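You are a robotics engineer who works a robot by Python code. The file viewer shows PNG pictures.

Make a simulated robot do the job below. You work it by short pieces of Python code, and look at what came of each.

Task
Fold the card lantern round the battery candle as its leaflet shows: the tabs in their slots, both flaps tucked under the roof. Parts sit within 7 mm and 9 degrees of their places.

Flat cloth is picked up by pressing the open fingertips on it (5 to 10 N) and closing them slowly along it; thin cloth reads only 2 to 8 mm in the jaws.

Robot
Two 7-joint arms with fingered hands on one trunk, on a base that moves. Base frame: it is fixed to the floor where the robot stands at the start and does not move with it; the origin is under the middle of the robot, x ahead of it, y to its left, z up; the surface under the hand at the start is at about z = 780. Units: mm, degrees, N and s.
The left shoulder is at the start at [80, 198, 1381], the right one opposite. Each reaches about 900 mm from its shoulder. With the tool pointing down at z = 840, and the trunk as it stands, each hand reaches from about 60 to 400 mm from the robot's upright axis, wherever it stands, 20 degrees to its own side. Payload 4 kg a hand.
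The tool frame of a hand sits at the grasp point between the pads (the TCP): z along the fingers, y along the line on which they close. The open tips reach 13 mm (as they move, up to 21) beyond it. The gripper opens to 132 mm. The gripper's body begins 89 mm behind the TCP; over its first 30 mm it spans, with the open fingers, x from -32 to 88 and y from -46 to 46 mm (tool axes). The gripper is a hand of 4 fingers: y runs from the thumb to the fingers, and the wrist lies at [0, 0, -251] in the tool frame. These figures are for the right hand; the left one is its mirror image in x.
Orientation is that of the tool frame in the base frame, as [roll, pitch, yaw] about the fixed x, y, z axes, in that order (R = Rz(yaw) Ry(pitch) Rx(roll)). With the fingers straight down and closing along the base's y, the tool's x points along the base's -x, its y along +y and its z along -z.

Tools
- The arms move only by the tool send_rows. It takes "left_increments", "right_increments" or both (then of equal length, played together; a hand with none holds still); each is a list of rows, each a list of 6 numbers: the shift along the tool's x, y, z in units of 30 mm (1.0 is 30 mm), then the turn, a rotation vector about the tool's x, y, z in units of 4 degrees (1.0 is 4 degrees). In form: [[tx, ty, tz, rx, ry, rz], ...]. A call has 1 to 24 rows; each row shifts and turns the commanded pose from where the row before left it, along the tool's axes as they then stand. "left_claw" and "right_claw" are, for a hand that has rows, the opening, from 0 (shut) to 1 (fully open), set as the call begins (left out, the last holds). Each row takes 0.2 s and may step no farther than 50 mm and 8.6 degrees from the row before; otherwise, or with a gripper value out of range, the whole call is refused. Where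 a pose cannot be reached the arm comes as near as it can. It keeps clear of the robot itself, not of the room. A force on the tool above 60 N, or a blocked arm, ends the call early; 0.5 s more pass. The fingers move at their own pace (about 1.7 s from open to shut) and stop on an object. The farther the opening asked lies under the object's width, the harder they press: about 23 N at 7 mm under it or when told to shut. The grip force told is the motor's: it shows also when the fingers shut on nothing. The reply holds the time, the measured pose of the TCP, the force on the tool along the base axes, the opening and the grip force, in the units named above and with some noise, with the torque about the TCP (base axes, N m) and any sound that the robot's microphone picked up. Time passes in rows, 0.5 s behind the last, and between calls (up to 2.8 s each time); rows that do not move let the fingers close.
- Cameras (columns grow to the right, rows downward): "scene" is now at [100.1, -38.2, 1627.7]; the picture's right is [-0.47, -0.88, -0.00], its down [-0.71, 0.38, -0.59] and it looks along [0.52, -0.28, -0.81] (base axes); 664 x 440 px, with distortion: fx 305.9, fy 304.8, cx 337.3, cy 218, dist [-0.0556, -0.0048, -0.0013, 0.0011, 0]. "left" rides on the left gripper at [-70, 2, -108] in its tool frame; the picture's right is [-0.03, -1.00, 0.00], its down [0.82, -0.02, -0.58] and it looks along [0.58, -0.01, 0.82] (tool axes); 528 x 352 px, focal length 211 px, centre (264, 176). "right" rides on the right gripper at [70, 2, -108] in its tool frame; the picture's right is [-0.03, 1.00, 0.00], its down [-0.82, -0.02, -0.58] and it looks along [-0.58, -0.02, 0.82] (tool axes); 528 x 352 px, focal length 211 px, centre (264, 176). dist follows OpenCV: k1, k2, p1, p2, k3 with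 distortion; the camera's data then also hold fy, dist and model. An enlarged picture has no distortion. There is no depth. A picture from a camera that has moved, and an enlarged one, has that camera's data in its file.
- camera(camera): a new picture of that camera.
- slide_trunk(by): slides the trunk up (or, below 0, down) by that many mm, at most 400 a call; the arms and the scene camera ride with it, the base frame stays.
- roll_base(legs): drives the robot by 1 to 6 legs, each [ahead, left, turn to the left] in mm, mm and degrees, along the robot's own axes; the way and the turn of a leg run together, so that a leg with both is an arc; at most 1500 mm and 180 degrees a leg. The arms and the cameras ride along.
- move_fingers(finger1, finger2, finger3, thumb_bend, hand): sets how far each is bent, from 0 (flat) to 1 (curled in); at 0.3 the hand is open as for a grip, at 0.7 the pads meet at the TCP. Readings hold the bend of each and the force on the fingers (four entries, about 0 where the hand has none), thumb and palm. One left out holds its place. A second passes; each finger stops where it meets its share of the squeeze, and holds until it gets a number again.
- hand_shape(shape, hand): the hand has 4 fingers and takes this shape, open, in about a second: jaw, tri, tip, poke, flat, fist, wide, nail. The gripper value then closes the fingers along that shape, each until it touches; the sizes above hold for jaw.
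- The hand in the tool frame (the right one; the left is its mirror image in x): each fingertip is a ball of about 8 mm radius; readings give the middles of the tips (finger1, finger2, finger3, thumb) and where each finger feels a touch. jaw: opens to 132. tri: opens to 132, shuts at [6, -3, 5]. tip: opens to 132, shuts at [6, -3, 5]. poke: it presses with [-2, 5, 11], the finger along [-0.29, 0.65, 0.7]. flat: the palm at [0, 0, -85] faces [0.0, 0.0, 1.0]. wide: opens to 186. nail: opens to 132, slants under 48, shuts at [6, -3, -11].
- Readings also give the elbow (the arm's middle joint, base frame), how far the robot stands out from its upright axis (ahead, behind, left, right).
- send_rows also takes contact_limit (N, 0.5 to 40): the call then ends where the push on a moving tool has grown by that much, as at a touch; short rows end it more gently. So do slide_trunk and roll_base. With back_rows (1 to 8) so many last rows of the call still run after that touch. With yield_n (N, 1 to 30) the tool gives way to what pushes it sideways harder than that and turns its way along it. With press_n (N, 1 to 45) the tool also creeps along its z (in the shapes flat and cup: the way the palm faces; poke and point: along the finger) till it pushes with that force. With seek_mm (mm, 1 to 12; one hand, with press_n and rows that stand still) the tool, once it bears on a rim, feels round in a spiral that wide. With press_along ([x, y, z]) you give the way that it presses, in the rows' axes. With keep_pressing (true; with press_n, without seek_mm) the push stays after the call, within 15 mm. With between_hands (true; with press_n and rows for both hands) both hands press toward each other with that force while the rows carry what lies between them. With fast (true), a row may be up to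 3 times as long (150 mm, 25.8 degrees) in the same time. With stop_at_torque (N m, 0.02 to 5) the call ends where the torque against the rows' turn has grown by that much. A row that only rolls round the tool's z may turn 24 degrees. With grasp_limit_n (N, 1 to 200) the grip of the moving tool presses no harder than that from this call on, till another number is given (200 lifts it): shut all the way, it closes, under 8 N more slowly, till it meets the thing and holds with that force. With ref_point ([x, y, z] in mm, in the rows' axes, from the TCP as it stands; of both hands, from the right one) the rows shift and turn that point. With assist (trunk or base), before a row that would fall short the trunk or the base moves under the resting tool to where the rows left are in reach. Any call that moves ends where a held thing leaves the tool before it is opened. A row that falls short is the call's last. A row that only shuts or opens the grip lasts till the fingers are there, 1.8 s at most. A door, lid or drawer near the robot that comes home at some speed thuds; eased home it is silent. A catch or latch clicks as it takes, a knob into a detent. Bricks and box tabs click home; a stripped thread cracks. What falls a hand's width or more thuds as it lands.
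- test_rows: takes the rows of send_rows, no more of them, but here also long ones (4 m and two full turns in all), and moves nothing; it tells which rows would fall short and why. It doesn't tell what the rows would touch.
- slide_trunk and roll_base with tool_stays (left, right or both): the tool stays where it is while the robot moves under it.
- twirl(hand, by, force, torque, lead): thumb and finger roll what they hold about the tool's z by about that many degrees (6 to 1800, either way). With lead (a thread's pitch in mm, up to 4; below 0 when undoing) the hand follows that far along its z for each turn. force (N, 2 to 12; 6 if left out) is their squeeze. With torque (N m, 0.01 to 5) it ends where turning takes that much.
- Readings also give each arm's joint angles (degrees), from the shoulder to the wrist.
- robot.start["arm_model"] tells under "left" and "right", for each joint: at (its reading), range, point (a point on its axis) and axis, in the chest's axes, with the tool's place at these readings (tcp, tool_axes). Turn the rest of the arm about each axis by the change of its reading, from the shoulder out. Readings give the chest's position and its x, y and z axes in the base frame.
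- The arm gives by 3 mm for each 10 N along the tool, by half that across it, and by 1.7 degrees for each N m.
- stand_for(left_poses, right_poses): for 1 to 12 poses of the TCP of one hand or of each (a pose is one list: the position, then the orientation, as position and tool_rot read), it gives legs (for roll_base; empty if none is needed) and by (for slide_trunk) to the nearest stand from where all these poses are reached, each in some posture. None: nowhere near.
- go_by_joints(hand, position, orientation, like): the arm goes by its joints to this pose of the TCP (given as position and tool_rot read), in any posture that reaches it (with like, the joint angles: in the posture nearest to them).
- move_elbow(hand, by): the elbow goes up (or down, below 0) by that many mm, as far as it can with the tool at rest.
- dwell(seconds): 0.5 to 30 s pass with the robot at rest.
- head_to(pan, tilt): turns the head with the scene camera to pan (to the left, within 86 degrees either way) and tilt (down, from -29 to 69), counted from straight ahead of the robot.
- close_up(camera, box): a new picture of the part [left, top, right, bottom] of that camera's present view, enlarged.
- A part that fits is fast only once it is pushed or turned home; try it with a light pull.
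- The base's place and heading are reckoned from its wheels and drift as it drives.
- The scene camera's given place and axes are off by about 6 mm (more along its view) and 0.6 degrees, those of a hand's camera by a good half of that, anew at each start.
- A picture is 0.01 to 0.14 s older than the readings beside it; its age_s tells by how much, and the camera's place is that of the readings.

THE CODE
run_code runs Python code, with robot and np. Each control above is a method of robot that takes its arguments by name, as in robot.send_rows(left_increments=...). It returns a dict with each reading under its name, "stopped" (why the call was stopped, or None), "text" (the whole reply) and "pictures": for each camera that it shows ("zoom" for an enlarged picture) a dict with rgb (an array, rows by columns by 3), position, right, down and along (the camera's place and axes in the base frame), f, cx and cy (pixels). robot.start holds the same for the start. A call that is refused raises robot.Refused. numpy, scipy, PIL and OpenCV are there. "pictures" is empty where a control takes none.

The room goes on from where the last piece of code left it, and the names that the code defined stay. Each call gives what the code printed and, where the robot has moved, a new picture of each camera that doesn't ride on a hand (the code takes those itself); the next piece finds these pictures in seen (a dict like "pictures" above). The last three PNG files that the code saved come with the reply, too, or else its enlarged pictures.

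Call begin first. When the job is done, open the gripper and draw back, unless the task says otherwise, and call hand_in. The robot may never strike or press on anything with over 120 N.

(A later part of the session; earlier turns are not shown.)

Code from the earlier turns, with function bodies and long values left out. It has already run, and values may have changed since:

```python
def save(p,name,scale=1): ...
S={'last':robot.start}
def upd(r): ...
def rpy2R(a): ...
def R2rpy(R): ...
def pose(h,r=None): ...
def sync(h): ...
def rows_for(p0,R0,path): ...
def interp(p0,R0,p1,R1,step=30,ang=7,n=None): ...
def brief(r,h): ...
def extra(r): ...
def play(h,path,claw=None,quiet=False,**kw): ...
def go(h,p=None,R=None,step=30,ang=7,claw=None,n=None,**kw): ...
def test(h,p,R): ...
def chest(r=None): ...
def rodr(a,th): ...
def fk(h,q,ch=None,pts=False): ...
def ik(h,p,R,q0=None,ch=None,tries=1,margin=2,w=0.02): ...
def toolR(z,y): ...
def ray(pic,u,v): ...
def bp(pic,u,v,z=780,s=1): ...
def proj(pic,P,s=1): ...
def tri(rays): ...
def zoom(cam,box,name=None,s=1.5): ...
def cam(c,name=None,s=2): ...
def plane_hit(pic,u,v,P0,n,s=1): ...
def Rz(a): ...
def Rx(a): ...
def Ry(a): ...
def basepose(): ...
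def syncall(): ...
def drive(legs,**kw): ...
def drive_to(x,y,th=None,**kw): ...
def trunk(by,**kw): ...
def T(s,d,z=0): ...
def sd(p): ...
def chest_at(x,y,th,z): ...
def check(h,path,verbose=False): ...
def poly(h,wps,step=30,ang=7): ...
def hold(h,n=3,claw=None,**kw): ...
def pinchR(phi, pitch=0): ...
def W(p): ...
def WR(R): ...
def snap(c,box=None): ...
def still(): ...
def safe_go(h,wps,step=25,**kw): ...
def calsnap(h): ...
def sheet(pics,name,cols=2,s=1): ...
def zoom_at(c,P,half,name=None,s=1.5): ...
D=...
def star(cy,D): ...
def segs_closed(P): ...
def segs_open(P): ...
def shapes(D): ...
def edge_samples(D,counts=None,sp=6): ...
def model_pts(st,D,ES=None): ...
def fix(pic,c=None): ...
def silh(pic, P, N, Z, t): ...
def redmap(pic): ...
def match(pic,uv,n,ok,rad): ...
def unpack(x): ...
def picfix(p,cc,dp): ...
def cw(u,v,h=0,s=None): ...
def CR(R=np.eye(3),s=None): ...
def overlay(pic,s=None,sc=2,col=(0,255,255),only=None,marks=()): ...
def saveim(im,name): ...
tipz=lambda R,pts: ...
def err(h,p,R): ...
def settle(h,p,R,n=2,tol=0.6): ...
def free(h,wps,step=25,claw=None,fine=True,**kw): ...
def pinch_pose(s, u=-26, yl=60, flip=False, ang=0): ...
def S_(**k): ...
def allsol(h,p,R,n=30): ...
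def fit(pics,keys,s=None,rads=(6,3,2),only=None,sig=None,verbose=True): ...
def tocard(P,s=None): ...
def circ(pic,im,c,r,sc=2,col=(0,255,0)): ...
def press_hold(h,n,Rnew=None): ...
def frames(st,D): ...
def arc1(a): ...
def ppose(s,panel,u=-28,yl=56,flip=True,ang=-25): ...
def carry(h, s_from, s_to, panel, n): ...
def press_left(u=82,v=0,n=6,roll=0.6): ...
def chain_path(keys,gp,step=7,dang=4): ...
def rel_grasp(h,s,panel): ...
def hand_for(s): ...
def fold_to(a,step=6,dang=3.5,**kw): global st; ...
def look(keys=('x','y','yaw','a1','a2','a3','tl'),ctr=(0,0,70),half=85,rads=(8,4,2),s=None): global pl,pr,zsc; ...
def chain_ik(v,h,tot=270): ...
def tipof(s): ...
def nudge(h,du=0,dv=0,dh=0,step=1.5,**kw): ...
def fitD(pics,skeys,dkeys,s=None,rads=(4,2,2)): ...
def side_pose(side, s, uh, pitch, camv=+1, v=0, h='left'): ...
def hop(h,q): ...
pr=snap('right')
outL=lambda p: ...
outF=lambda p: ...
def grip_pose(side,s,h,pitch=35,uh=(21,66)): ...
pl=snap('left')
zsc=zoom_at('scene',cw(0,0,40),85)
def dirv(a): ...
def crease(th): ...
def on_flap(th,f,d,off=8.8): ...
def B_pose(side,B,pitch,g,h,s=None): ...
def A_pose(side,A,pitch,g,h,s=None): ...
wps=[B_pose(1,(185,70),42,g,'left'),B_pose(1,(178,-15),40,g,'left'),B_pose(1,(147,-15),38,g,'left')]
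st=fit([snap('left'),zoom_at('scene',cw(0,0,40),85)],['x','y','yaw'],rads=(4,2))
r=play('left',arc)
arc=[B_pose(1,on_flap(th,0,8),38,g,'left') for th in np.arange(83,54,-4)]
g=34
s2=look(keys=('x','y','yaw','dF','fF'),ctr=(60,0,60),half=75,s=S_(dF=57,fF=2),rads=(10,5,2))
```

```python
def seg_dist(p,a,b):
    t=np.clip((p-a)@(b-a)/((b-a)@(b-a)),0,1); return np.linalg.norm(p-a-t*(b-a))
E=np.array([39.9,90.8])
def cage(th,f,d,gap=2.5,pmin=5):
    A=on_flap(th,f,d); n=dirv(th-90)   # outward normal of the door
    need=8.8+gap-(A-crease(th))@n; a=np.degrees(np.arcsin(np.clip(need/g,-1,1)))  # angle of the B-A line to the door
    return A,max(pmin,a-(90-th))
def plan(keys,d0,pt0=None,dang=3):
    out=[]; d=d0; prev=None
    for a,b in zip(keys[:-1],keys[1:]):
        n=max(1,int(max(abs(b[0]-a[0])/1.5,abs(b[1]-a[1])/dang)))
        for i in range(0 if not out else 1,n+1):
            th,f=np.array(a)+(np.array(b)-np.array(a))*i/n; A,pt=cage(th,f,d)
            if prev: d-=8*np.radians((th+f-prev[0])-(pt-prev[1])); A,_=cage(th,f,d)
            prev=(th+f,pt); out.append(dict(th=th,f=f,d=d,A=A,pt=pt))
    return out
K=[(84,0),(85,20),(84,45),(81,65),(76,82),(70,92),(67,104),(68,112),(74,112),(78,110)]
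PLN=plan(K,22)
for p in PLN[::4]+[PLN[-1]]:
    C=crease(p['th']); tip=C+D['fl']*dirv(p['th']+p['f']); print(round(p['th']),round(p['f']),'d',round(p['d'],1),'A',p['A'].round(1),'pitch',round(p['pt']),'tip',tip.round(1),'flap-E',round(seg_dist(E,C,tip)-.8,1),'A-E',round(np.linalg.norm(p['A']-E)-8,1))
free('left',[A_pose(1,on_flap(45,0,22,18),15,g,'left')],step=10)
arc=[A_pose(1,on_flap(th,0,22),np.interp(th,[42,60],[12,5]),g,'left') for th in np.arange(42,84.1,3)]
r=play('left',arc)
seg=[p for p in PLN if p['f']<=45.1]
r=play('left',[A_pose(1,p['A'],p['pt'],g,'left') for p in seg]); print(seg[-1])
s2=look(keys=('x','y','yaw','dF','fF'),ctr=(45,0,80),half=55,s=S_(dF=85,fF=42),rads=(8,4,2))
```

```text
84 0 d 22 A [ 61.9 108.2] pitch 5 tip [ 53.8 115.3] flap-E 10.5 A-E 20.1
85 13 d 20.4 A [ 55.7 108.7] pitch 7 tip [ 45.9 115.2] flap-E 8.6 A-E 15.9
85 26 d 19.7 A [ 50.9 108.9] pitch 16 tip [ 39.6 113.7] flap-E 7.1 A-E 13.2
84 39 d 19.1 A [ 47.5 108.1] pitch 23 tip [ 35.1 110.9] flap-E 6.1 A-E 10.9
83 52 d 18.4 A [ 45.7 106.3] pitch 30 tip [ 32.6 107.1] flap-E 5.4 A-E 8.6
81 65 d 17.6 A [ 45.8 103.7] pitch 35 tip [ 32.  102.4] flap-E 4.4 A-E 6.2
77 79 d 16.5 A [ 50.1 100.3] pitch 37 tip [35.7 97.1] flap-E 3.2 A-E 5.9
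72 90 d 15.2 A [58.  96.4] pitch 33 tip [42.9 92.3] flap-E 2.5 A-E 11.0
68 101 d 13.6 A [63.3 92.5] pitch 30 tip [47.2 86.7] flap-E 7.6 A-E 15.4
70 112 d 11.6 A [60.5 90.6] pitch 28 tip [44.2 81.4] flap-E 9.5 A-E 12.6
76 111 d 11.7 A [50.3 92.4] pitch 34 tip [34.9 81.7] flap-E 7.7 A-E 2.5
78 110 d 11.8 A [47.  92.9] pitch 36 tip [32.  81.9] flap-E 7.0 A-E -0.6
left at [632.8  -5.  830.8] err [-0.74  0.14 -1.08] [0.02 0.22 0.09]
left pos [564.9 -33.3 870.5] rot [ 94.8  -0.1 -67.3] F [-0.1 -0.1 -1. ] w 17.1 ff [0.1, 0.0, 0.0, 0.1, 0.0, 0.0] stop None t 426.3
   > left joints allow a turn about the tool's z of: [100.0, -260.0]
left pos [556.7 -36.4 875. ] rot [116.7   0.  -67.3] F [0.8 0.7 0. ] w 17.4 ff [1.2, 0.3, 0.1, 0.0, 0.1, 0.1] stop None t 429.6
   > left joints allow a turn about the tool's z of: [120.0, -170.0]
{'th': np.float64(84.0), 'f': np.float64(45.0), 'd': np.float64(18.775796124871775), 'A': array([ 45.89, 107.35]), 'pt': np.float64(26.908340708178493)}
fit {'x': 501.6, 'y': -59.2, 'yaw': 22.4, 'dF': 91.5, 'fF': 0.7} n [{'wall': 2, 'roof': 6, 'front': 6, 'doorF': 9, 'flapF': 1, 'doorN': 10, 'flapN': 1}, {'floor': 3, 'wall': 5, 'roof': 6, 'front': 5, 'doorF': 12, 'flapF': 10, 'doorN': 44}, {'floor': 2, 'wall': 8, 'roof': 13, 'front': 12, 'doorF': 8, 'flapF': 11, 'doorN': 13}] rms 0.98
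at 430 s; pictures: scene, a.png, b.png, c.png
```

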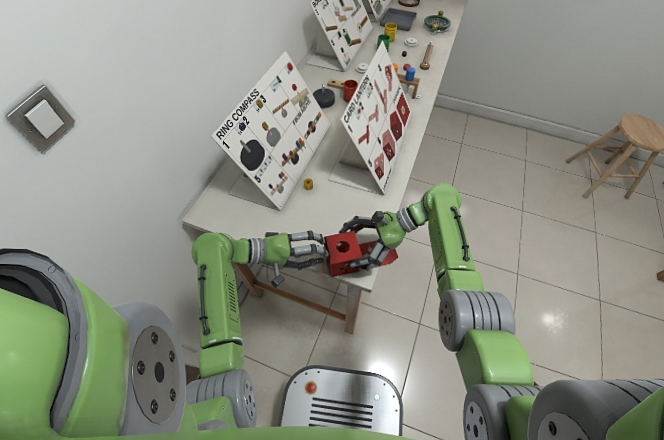

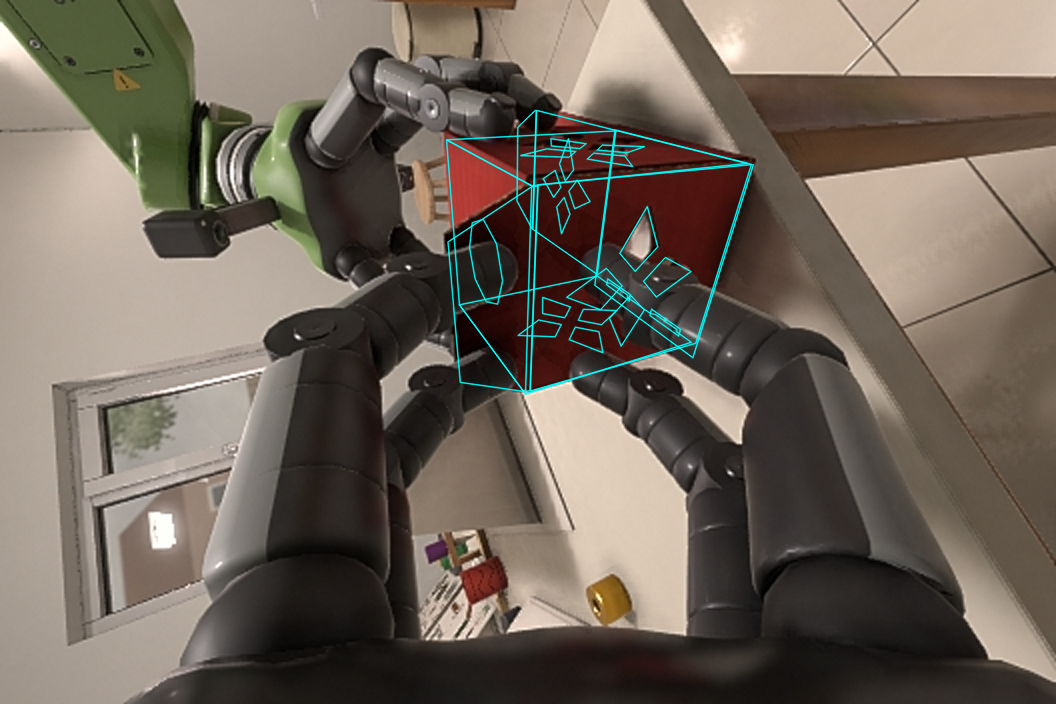

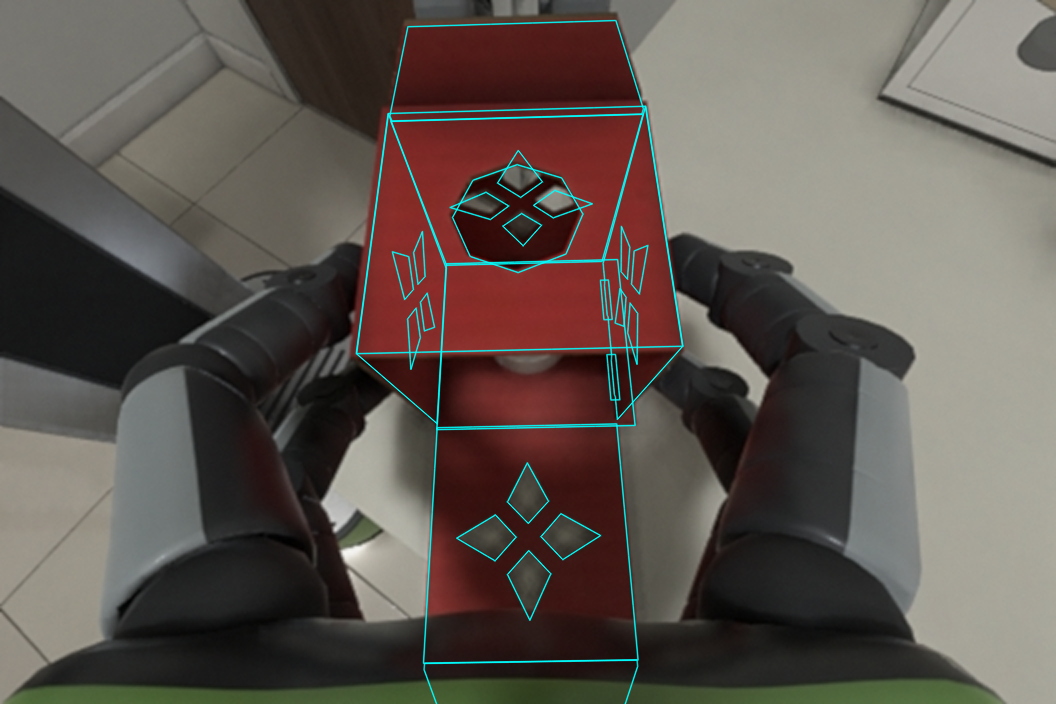

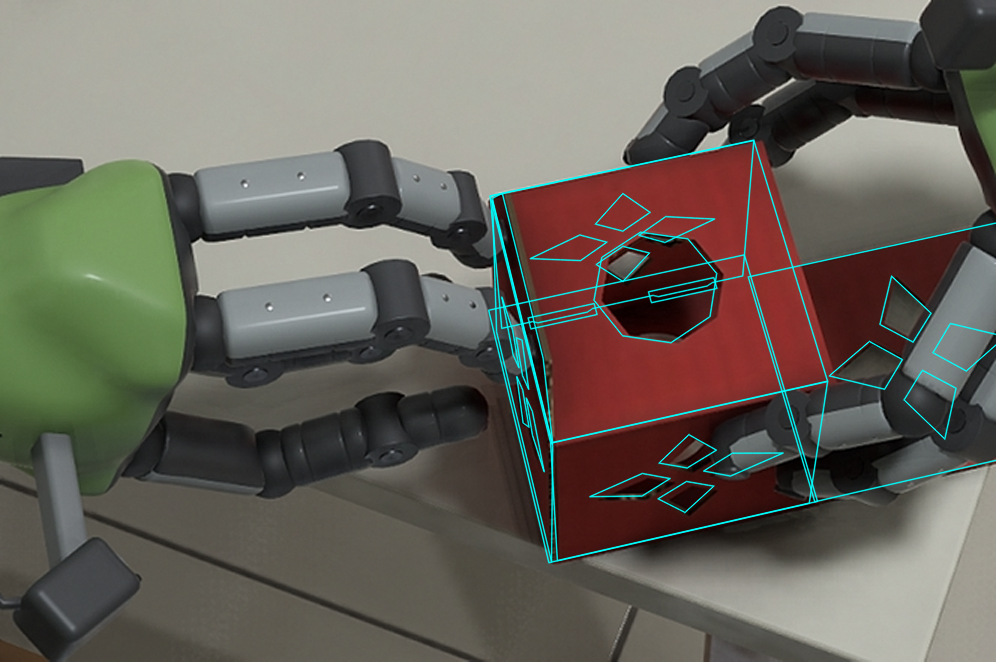

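```python
def tips(h,s=None):
    p,R=pose(h); return np.array([tocard(p+R@np.array(t),s) for t in S['last'][h+'_fingertips']])
st.update({k:s2[k] for k in ('x','y','yaw')})
print(tips('left')); print([l for l in S['last']['text'].split('\n') if 'touch' in l], [k for k in S['last'] if 'touch' in k])
z1=zoom_at('left',cw(42,25,95),70,'a.png',2); z2=zoom_at('right',cw(42,0,100),90,'b.png',2)
s3=fit([z1,z2,zsc],['dF','fF'],S_(dF=90,fF=8),rads=(4,2),only=['doorF','flapF'])
```

```text
[[ 47.21  18.5  107.63]
 [ 48.14 -17.99 108.21]
 [ 62.93 -17.81  77.03]
 [ 62.53  18.09  77.61]]
['left_touch: [[-21.4, 14.9, 14.1], -, -, -]', 'right_touch: [[17.2, 40.2, 4.7], [-17.6, 39.4, 5.0], [-17.5, -41.4, 5.8], [17.7, -41.9, 4.8]]'] ['left_touch', 'right_touch']
fit {'dF': 89.1, 'fF': 10.3} n [{'doorF': 1, 'flapF': 1}, {'doorF': 7, 'flapF': 12}, {'doorF': 4, 'flapF': 9}] rms 0.93
at 430 s; pictures: a.png, b.png
```

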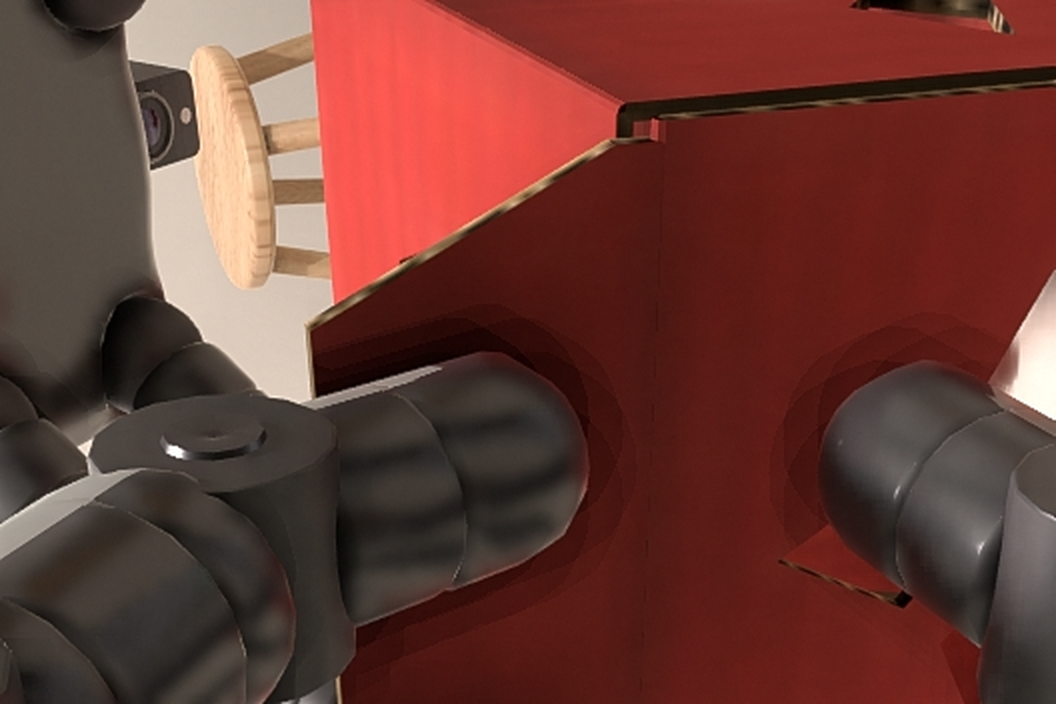

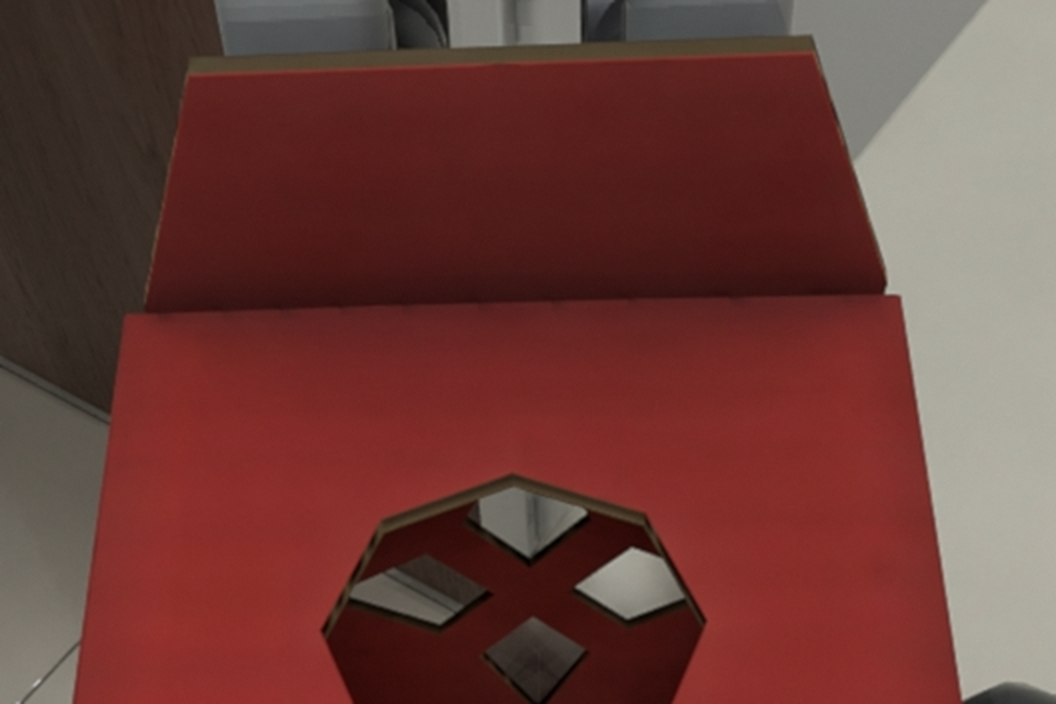

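```python
def on_flap(th,f,d,off=9.5): return crease(th)+d*dirv(th+f)+off*dirv(th+f-90)
def cage(th,f,d,gap=3.,pmin=5):
    A=on_flap(th,f,d); n=dirv(th-90)
    need=9.5+gap-(A-crease(th))@n; a=np.degrees(np.arcsin(np.clip(need/g,-1,1)))
    return A,max(pmin,a-(90-th))
def show(PL,k=3):
    for p in PL[::k]+[PL[-1]]:
        C=crease(p['th']); tip=C+D['fl']*dirv(p['th']+p['f']); print(round(p['th'],1),round(p['f']),'d',round(p['d'],1),'A',p['A'].round(1),'pitch',round(p['pt']),'tip',tip.round(1),'flap-E',round(seg_dist(E,C,tip)-.8,1),'A-E',round(np.linalg.norm(p['A']-E)-8.7,1))
def AB(h,side):
    t=tips(h); t=t[np.argsort(-t[:,2])]; return np.array([side*t[:2,0].mean(),t[:2,2].mean()]),np.array([side*t[2:,0].mean(),t[2:,2].mean()])
def run_plan(h,side,PL,**kw):
    sync(h); r=play(h,[A_pose(side,p['A'],p['pt'],g,h) for p in PL],**kw); print('  wanted A',PL[-1]['A'],'got',*AB(h,side),r[h+'_touch'],'other',S['last'][('right' if h=='left' else 'left')+'_force']); return r
sync('left')
play('left',[A_pose(1,(52,107.5),24,g,'left'),A_pose(1,(56,108),20,g,'left'),A_pose(1,(56,110.5),16,g,'left'),A_pose(1,(52,110.5),14,g,'left')],quiet=True)
PL=plan([(89.5,8),(89.3,20),(88.5,40),(87,58)],22); show(PL)
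run_plan('left',1,[p for p in PL if p['f']<=35])
r=run_plan('left',1,[p for p in PL if p['f']>35])
s2=look(keys=('dF','fF'),ctr=(45,0,80),half=55,s=S_(dF=87,fF=55),rads=(6,3,2))
z1=zoom_at('left',cw(42,25,92),70,'a.png',2)
```

```text
89.5 8 d 22 A [ 49.  110.7] pitch 10 tip [ 38.8 115.7] flap-E 1.3 A-E 13.2
89.4 17 d 21.6 A [ 45.7 111.1] pitch 16 tip [ 34.8 114.8] flap-E 1.0 A-E 12.4
89.0 27 d 21.2 A [ 42.5 110.9] pitch 23 tip [ 31.  113.1] flap-E 0.8 A-E 11.6
88.6 37 d 20.8 A [ 39.5 110.2] pitch 29 tip [ 27.5 110.7] flap-E 0.6 A-E 10.7
88.0 46 d 20.5 A [ 37.4 109. ] pitch 36 tip [ 25.2 107.9] flap-E 0.5 A-E 9.7
87.2 55 d 20.1 A [ 35.8 107.4] pitch 41 tip [ 23.6 104.9] flap-E 0.3 A-E 8.4
87.0 58 d 20.0 A [ 35.3 106.8] pitch 43 tip [ 23.2 103.8] flap-E 0.2 A-E 8.0
left pos [553.5 -40.1 878. ] rot [117.    0.  -67.6] F [3.1 0.7 2.5] w 17.2 ff [2.8, 0.8, 0.0, 0.0, 0.0, 0.1] stop None t 433.0
   > left joints allow a turn about the tool's z of: [120.0, -170.0]
  wanted A [ 40.49 110.49] got [ 43.37 110.92] [58.45 80.34] [[-18.2, 16.4, 13.0], [19.1, 14.6, 13.9], None, None] other [-1.9, -1.3, -0.3]
left pos [548.6 -40.2 880.2] rot [133.1  -0.4 -67.3] F [5.3 1.6 7.1] w 16.4 ff [5.5, 4.0, 0.1, 0.1, 0.0, 0.0] stop None t 435.1
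   > left joints allow a turn about the tool's z of: [130.0, -90.0]
  wanted A [ 35.35 106.84] got [ 34.63 108.41] [58.66 84.12] [[-17.7, 15.7, 14.9], [17.8, 15.8, 14.3], None, None] other [-3.6, -1.5, -0.2]
fit {'dF': 92.5, 'fF': 60.0} n [{'wall': 4, 'roof': 11, 'front': 6, 'doorF': 5, 'flapF': 2, 'doorN': 6, 'flapN': 1}, {'floor': 1, 'roof': 10, 'front': 7, 'doorF': 13, 'doorN': 29}, {'floor': 2, 'wall': 4, 'roof': 10, 'front': 3, 'doorF': 1, 'flapF': 3, 'doorN': 11}] rms 1.26
at 435 s; pictures: scene, b.png, c.png, a.png
```

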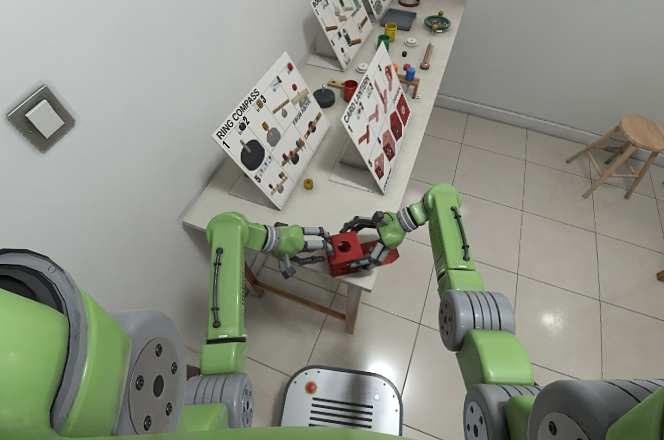

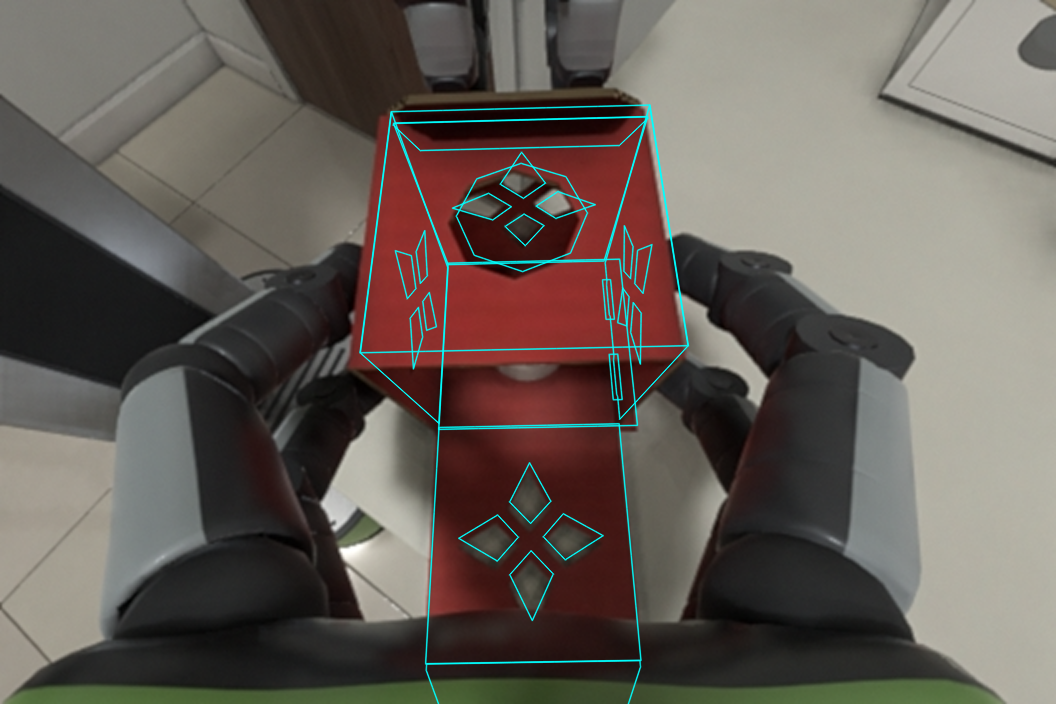

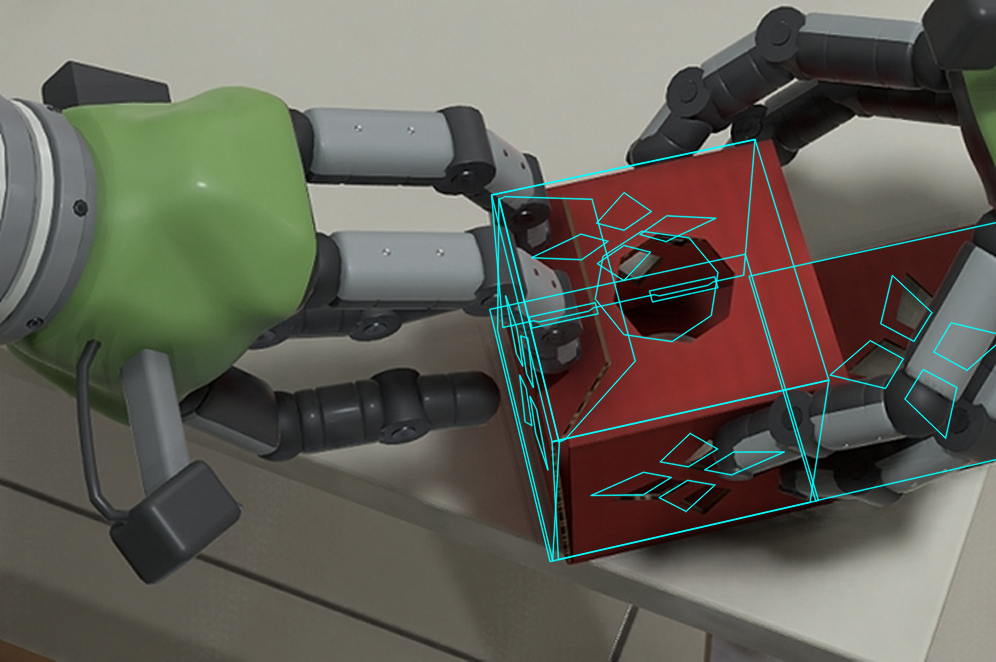

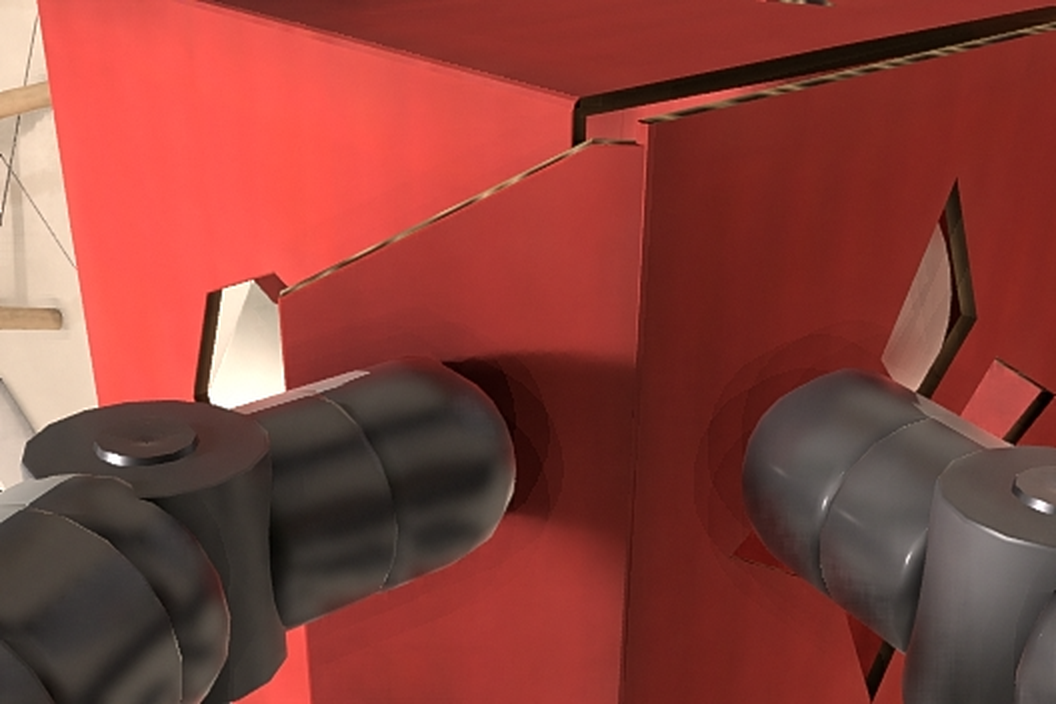

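```python
TUBE=['floor','wall','roof','front','doorN','flapN']
st=fit([pl,pr,zsc],['x','y','yaw'],S_(x=st['x']-3,y=st['y']-1,dF=88,fF=40),rads=(6,3,2),only=TUBE)
s3=fit([pl,pr,zsc,z1],['dF','fF'],rads=(6,3,2),only=['doorF','flapF']); print(AB('left',1))
def moveA(h,side,A,pt,step=1.5,**kw):
    sync(h); r=go(h,*A_pose(side,A,pt,g,h),step=step,ang=3,**kw); print('  wanted A',np.array(A),'got',*AB(h,side),r[h+'_touch'],'other',S['last'][('right' if h=='left' else 'left')+'_force']); return r
r=moveA('left',1,(50,107),36)
s2=look(keys=('dF','fF'),ctr=(45,0,80),half=55,s=S_(dF=82,fF=45),rads=(6,3,2))
z1=zoom_at('left',cw(42,25,92),70,'a.png',2)
```

```text
fit {'x': 498.3, 'y': -58.9, 'yaw': 23.2} n [{'wall': 5, 'roof': 11, 'front': 1, 'doorN': 5, 'flapN': 1}, {'floor': 3, 'wall': 8, 'roof': 5, 'front': 5, 'doorN': 40}, {'floor': 2, 'wall': 5, 'roof': 7, 'front': 5, 'doorN': 12}] rms 0.79
fit {'dF': 87.3, 'fF': 49.2} n [{'doorF': 7, 'flapF': 3}, {'doorF': 10}, {'doorF': 1}, {'flapF': 1}] rms 0.8
(array([ 37.56, 108.41]), array([61.58, 84.12]))
left pos [556.6 -33.  873.3] rot [126.2   0.  -66.9] F [ 0.4 -0.3 -0.1] w 17.7 ff [0.1, 0.1, 0.0, 0.0, 0.0, 0.0] stop None t 437.1
   > left joints allow a turn about the tool's z of: [130.0, -110.0]
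Traceback (most recent call last):
  File "code83", line 6, in <module>
    r=moveA('left',1,(50,107),36)
  File "code83", line 5, in moveA
    sync(h); r=go(h,*A_pose(side,A,pt,g,h),step=step,ang=3,**kw); print('  wanted A',np.array(A),'got',*AB(h,side),r[h+'_touch'],'other',S['last'][('right' if h=='left' else 'left')+'_force']); return r
                                                                                                                   ~^^^^^^^^^^^^
KeyError: 'left_touch'
at 437 s; pictures: scene
```

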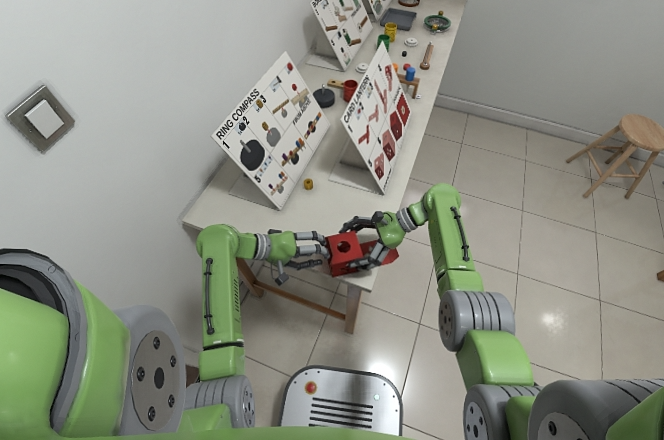

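```python
def moveA(h,side,A,pt,step=1.5,**kw):
    sync(h); r=go(h,*A_pose(side,A,pt,g,h),step=step,ang=3,**kw); print('  wanted A',np.array(A),'got',*AB(h,side),r.get(h+'_touch'),'other',S['last'][('right' if h=='left' else 'left')+'_force']); return r
def run_plan(h,side,PL,**kw):
    sync(h); r=play(h,[A_pose(side,p['A'],p['pt'],g,h) for p in PL],**kw); print('  wanted A',PL[-1]['A'],'got',*AB(h,side),r.get(h+'_touch'),'other',S['last'][('right' if h=='left' else 'left')+'_force']); return r
s2=look(keys=('x','y','yaw','dF','fF'),ctr=(45,0,80),half=55,s=S_(dF=85,fF=25),rads=(6,3,2)); print(AB('left',1))
z1=zoom_at('left',cw(42,25,92),70); saveim(overlay(z1,s2),'a.png')
```

```text
fit {'x': 498.8, 'y': -59.7, 'yaw': 23.4, 'dF': 87.6, 'fF': 23.6} n [{'wall': 4, 'roof': 10, 'front': 4, 'doorF': 11, 'flapF': 1, 'doorN': 8}, {'floor': 3, 'wall': 7, 'roof': 5, 'front': 6, 'doorF': 11, 'flapF': 4, 'doorN': 39}, {'floor': 1, 'wall': 5, 'roof': 8, 'front': 9, 'doorF': 2, 'flapF': 12, 'doorN': 13}] rms 0.85
(array([ 49.94, 103.74]), array([69.63, 76.08]))
at 437 s; pictures: b.png, c.png, a.png
```

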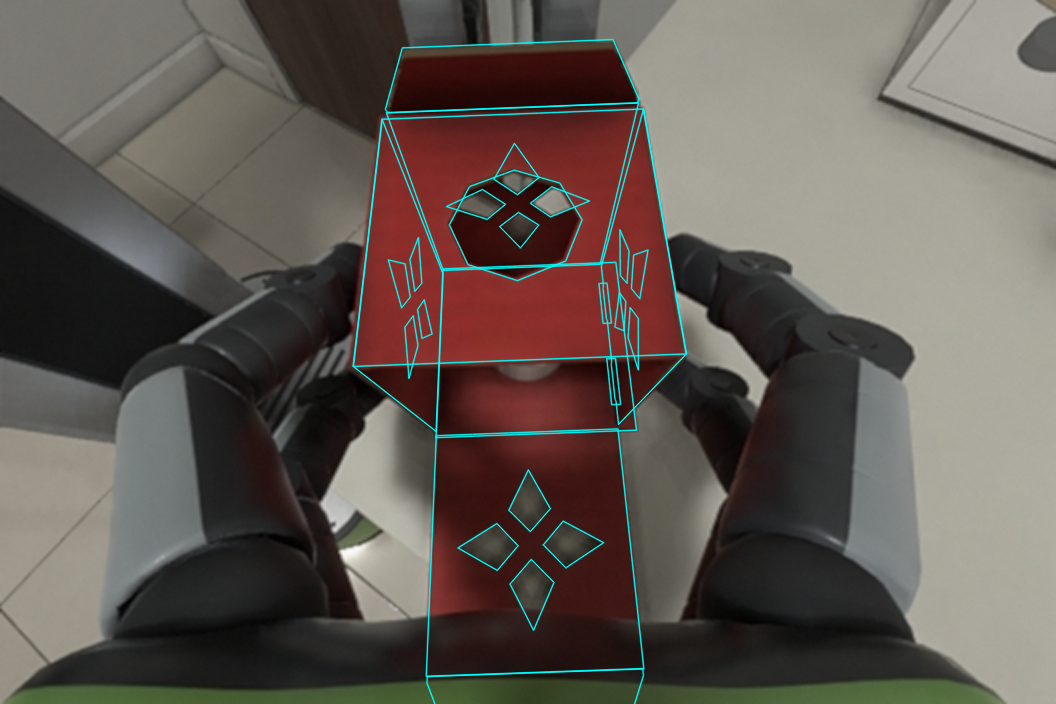

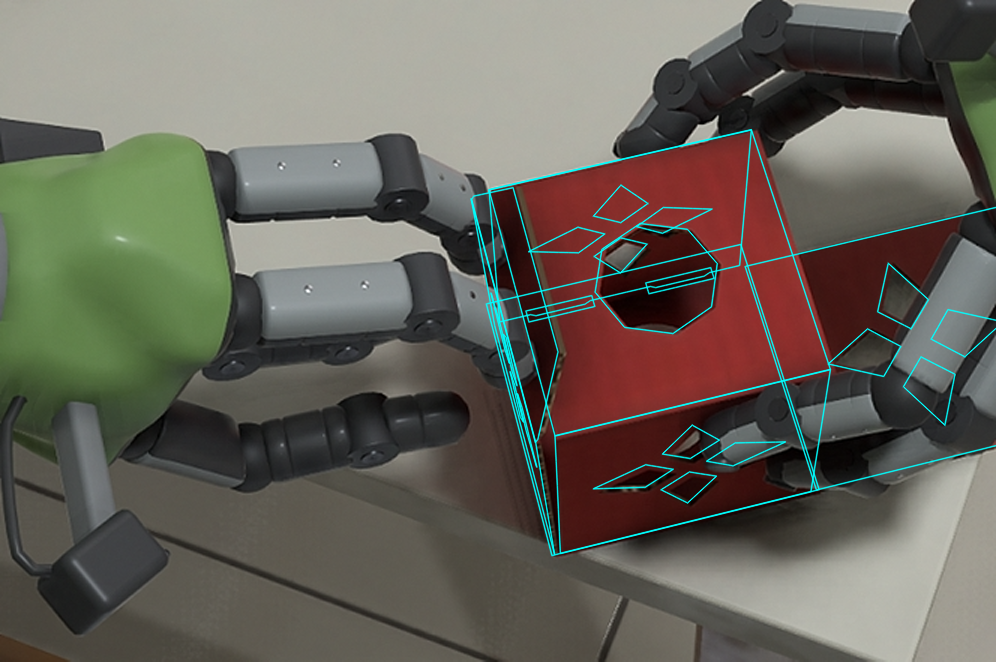

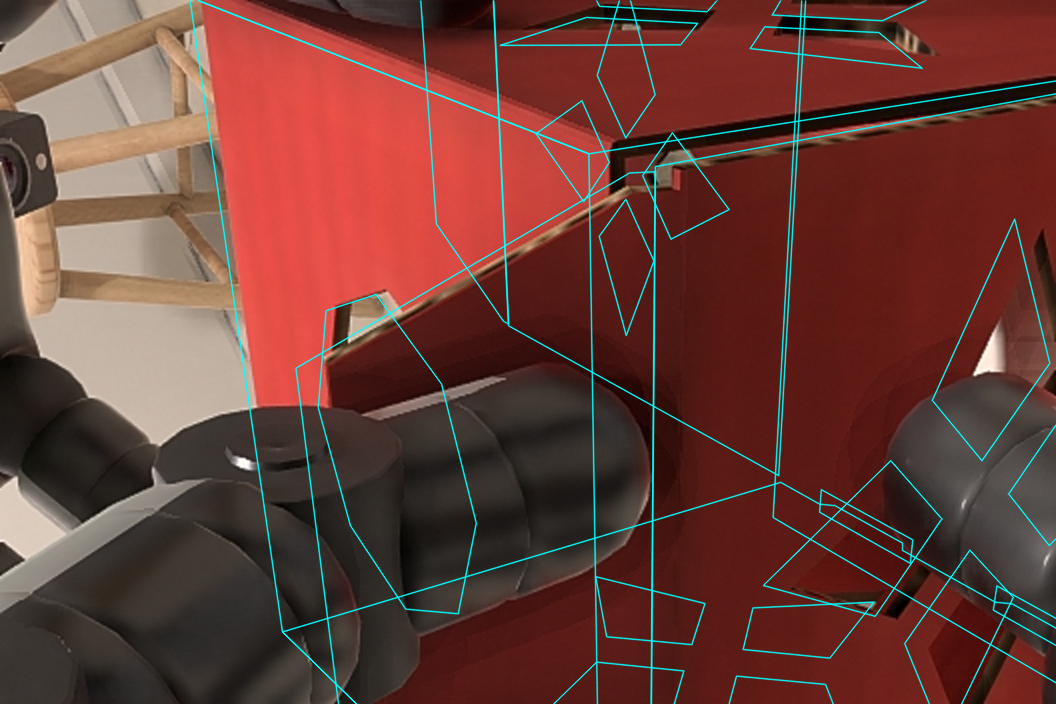

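```python
st.update({k:s2[k] for k in ('x','y','yaw')})
sync('left')
play('left',poly('left',[A_pose(1,a,36,g,'left') for a in ((70,105),(90,100),(108,92),(122,92))],step=5),quiet=True)
free('left',[A_pose(1,(120,122),50,g,'left')],step=8)
s2=look(keys=('x','y','yaw','dF','fF'),ctr=(60,0,70),half=65,s=S_(dF=56,fF=24),rads=(8,4,2)); print(AB('left',1))
def tip_of(th,f): return crease(th)+D['fl']*dirv(th+f)
print(tip_of(s2['dF'],s2['fF']))
```

```text
left at [623.3  -5.8 894.5] err [0.54 0.18 0.4 ] [-0.28 -0.12  0.1 ]
fit {'x': 498.9, 'y': -59.9, 'yaw': 23.3, 'dF': 67.0, 'fF': 30.0} n [{'floor': 5, 'wall': 5, 'roof': 30, 'front': 2, 'doorF': 15, 'flapF': 5, 'doorN': 16, 'flapN': 4}, {'floor': 3, 'wall': 7, 'roof': 4, 'front': 5, 'doorF': 7, 'flapF': 2, 'doorN': 40}, {'floor': 2, 'wall': 4, 'roof': 14, 'front': 18, 'doorF': 22, 'flapF': 5, 'doorN': 15}] rms 0.8
(array([119.42, 121.74]), array([145.46,  99.17]))
[ 72.46 108.75]
at 443 s; pictures: scene, a.png, b.png, c.png
```

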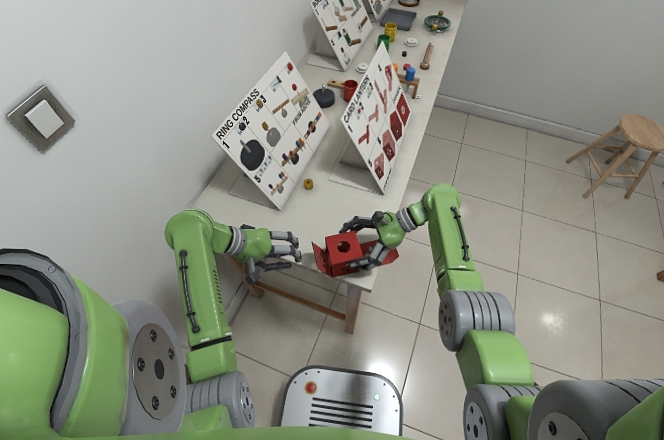

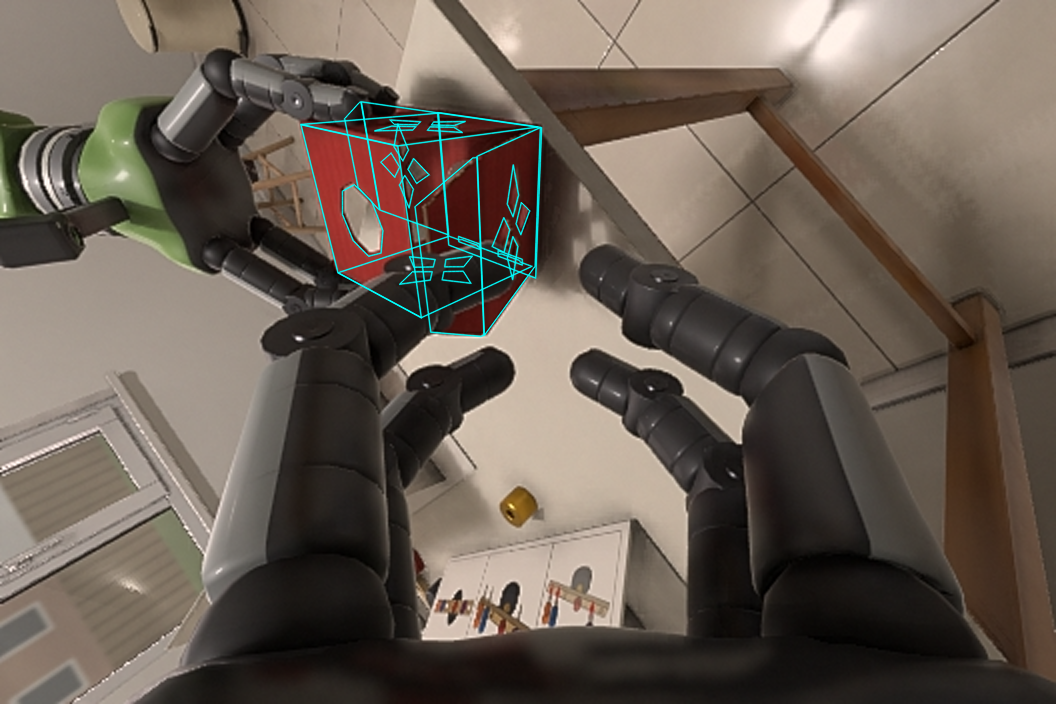

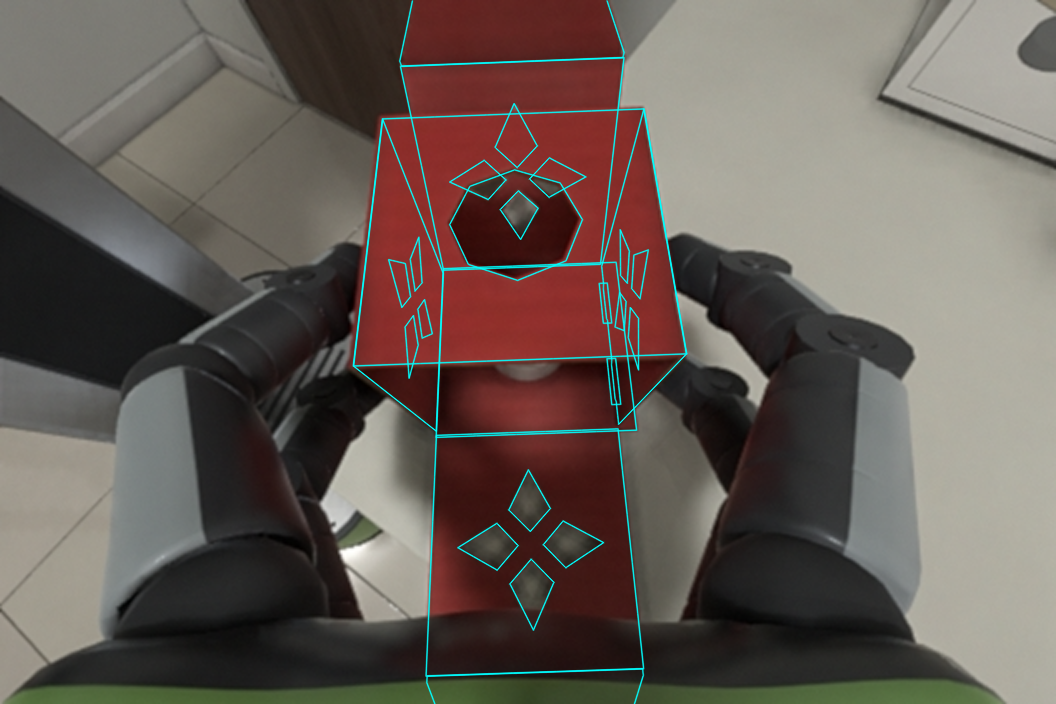

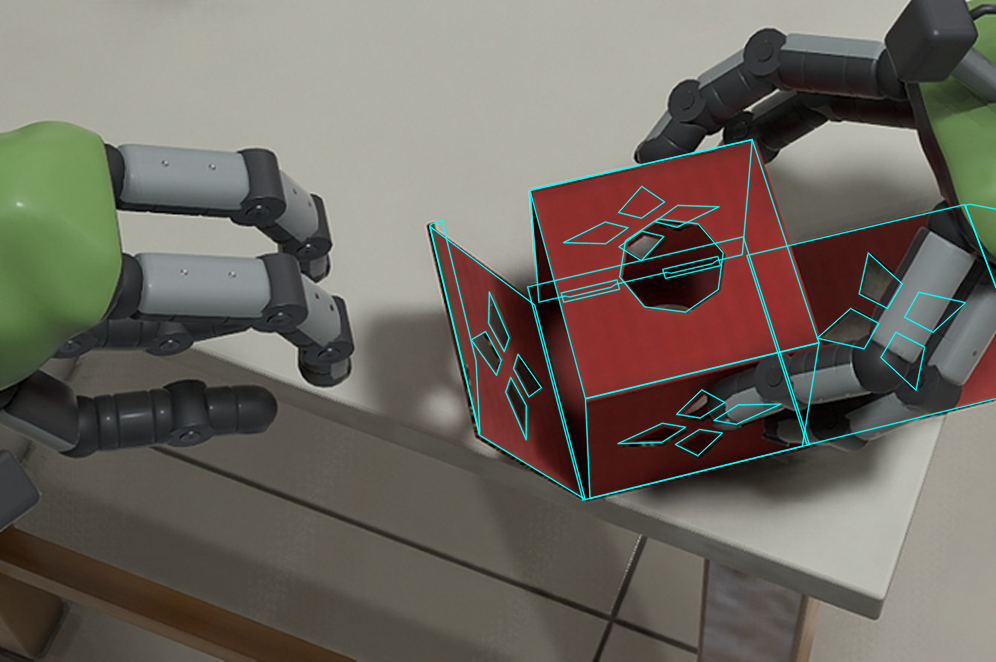

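```python
st.update({k:s2[k] for k in ('x','y','yaw')})
H0=np.array([D['dh'],0.])
def A_rad(r,phi): return H0+r*dirv(phi)
free('left',[A_pose(1,(100,135),55,g,'left'),A_pose(1,A_rad(128,73.3),55,g,'left')],step=8)
print(AB('left',1))
z1=zoom_at('left',cw(74,10,108),80); zs=zoom_at('scene',cw(70,10,100),55); z2=zoom_at('right',cw(74,0,108),130)
s3=fit([z1,zs,z2],['dF','fF'],S_(dF=66.5,fF=28),rads=(4,2),only=['doorF','flapF']); print(tip_of(s3['dF'],s3['fF']))
tm=[cw(*t) for t in tips('left')]
saveim(overlay(z1,s3,only=['doorF','flapF','roof'],marks=tm),'a.png'); saveim(overlay(zs,s3,1.5,only=['doorF','flapF','roof'],marks=tm),'b.png'); saveim(overlay(z2,s3,only=['doorF','flapF','roof'],marks=tm),'c.png')
```

```text
left at [586.5 -22.7 896.9] err [-0.1   0.51  0.05] [ 0.13 -0.05 -0.09]
(array([ 78.36, 122.72]), array([106.23, 102.47]))
fit {'dF': 67.2, 'fF': 18.8} n [{'doorF': 13, 'flapF': 8}, {'doorF': 12}, {'doorF': 6, 'flapF': 2}] rms 0.66
[ 77.69 108.97]
at 446 s; pictures: scene, a.png, b.png, c.png
```

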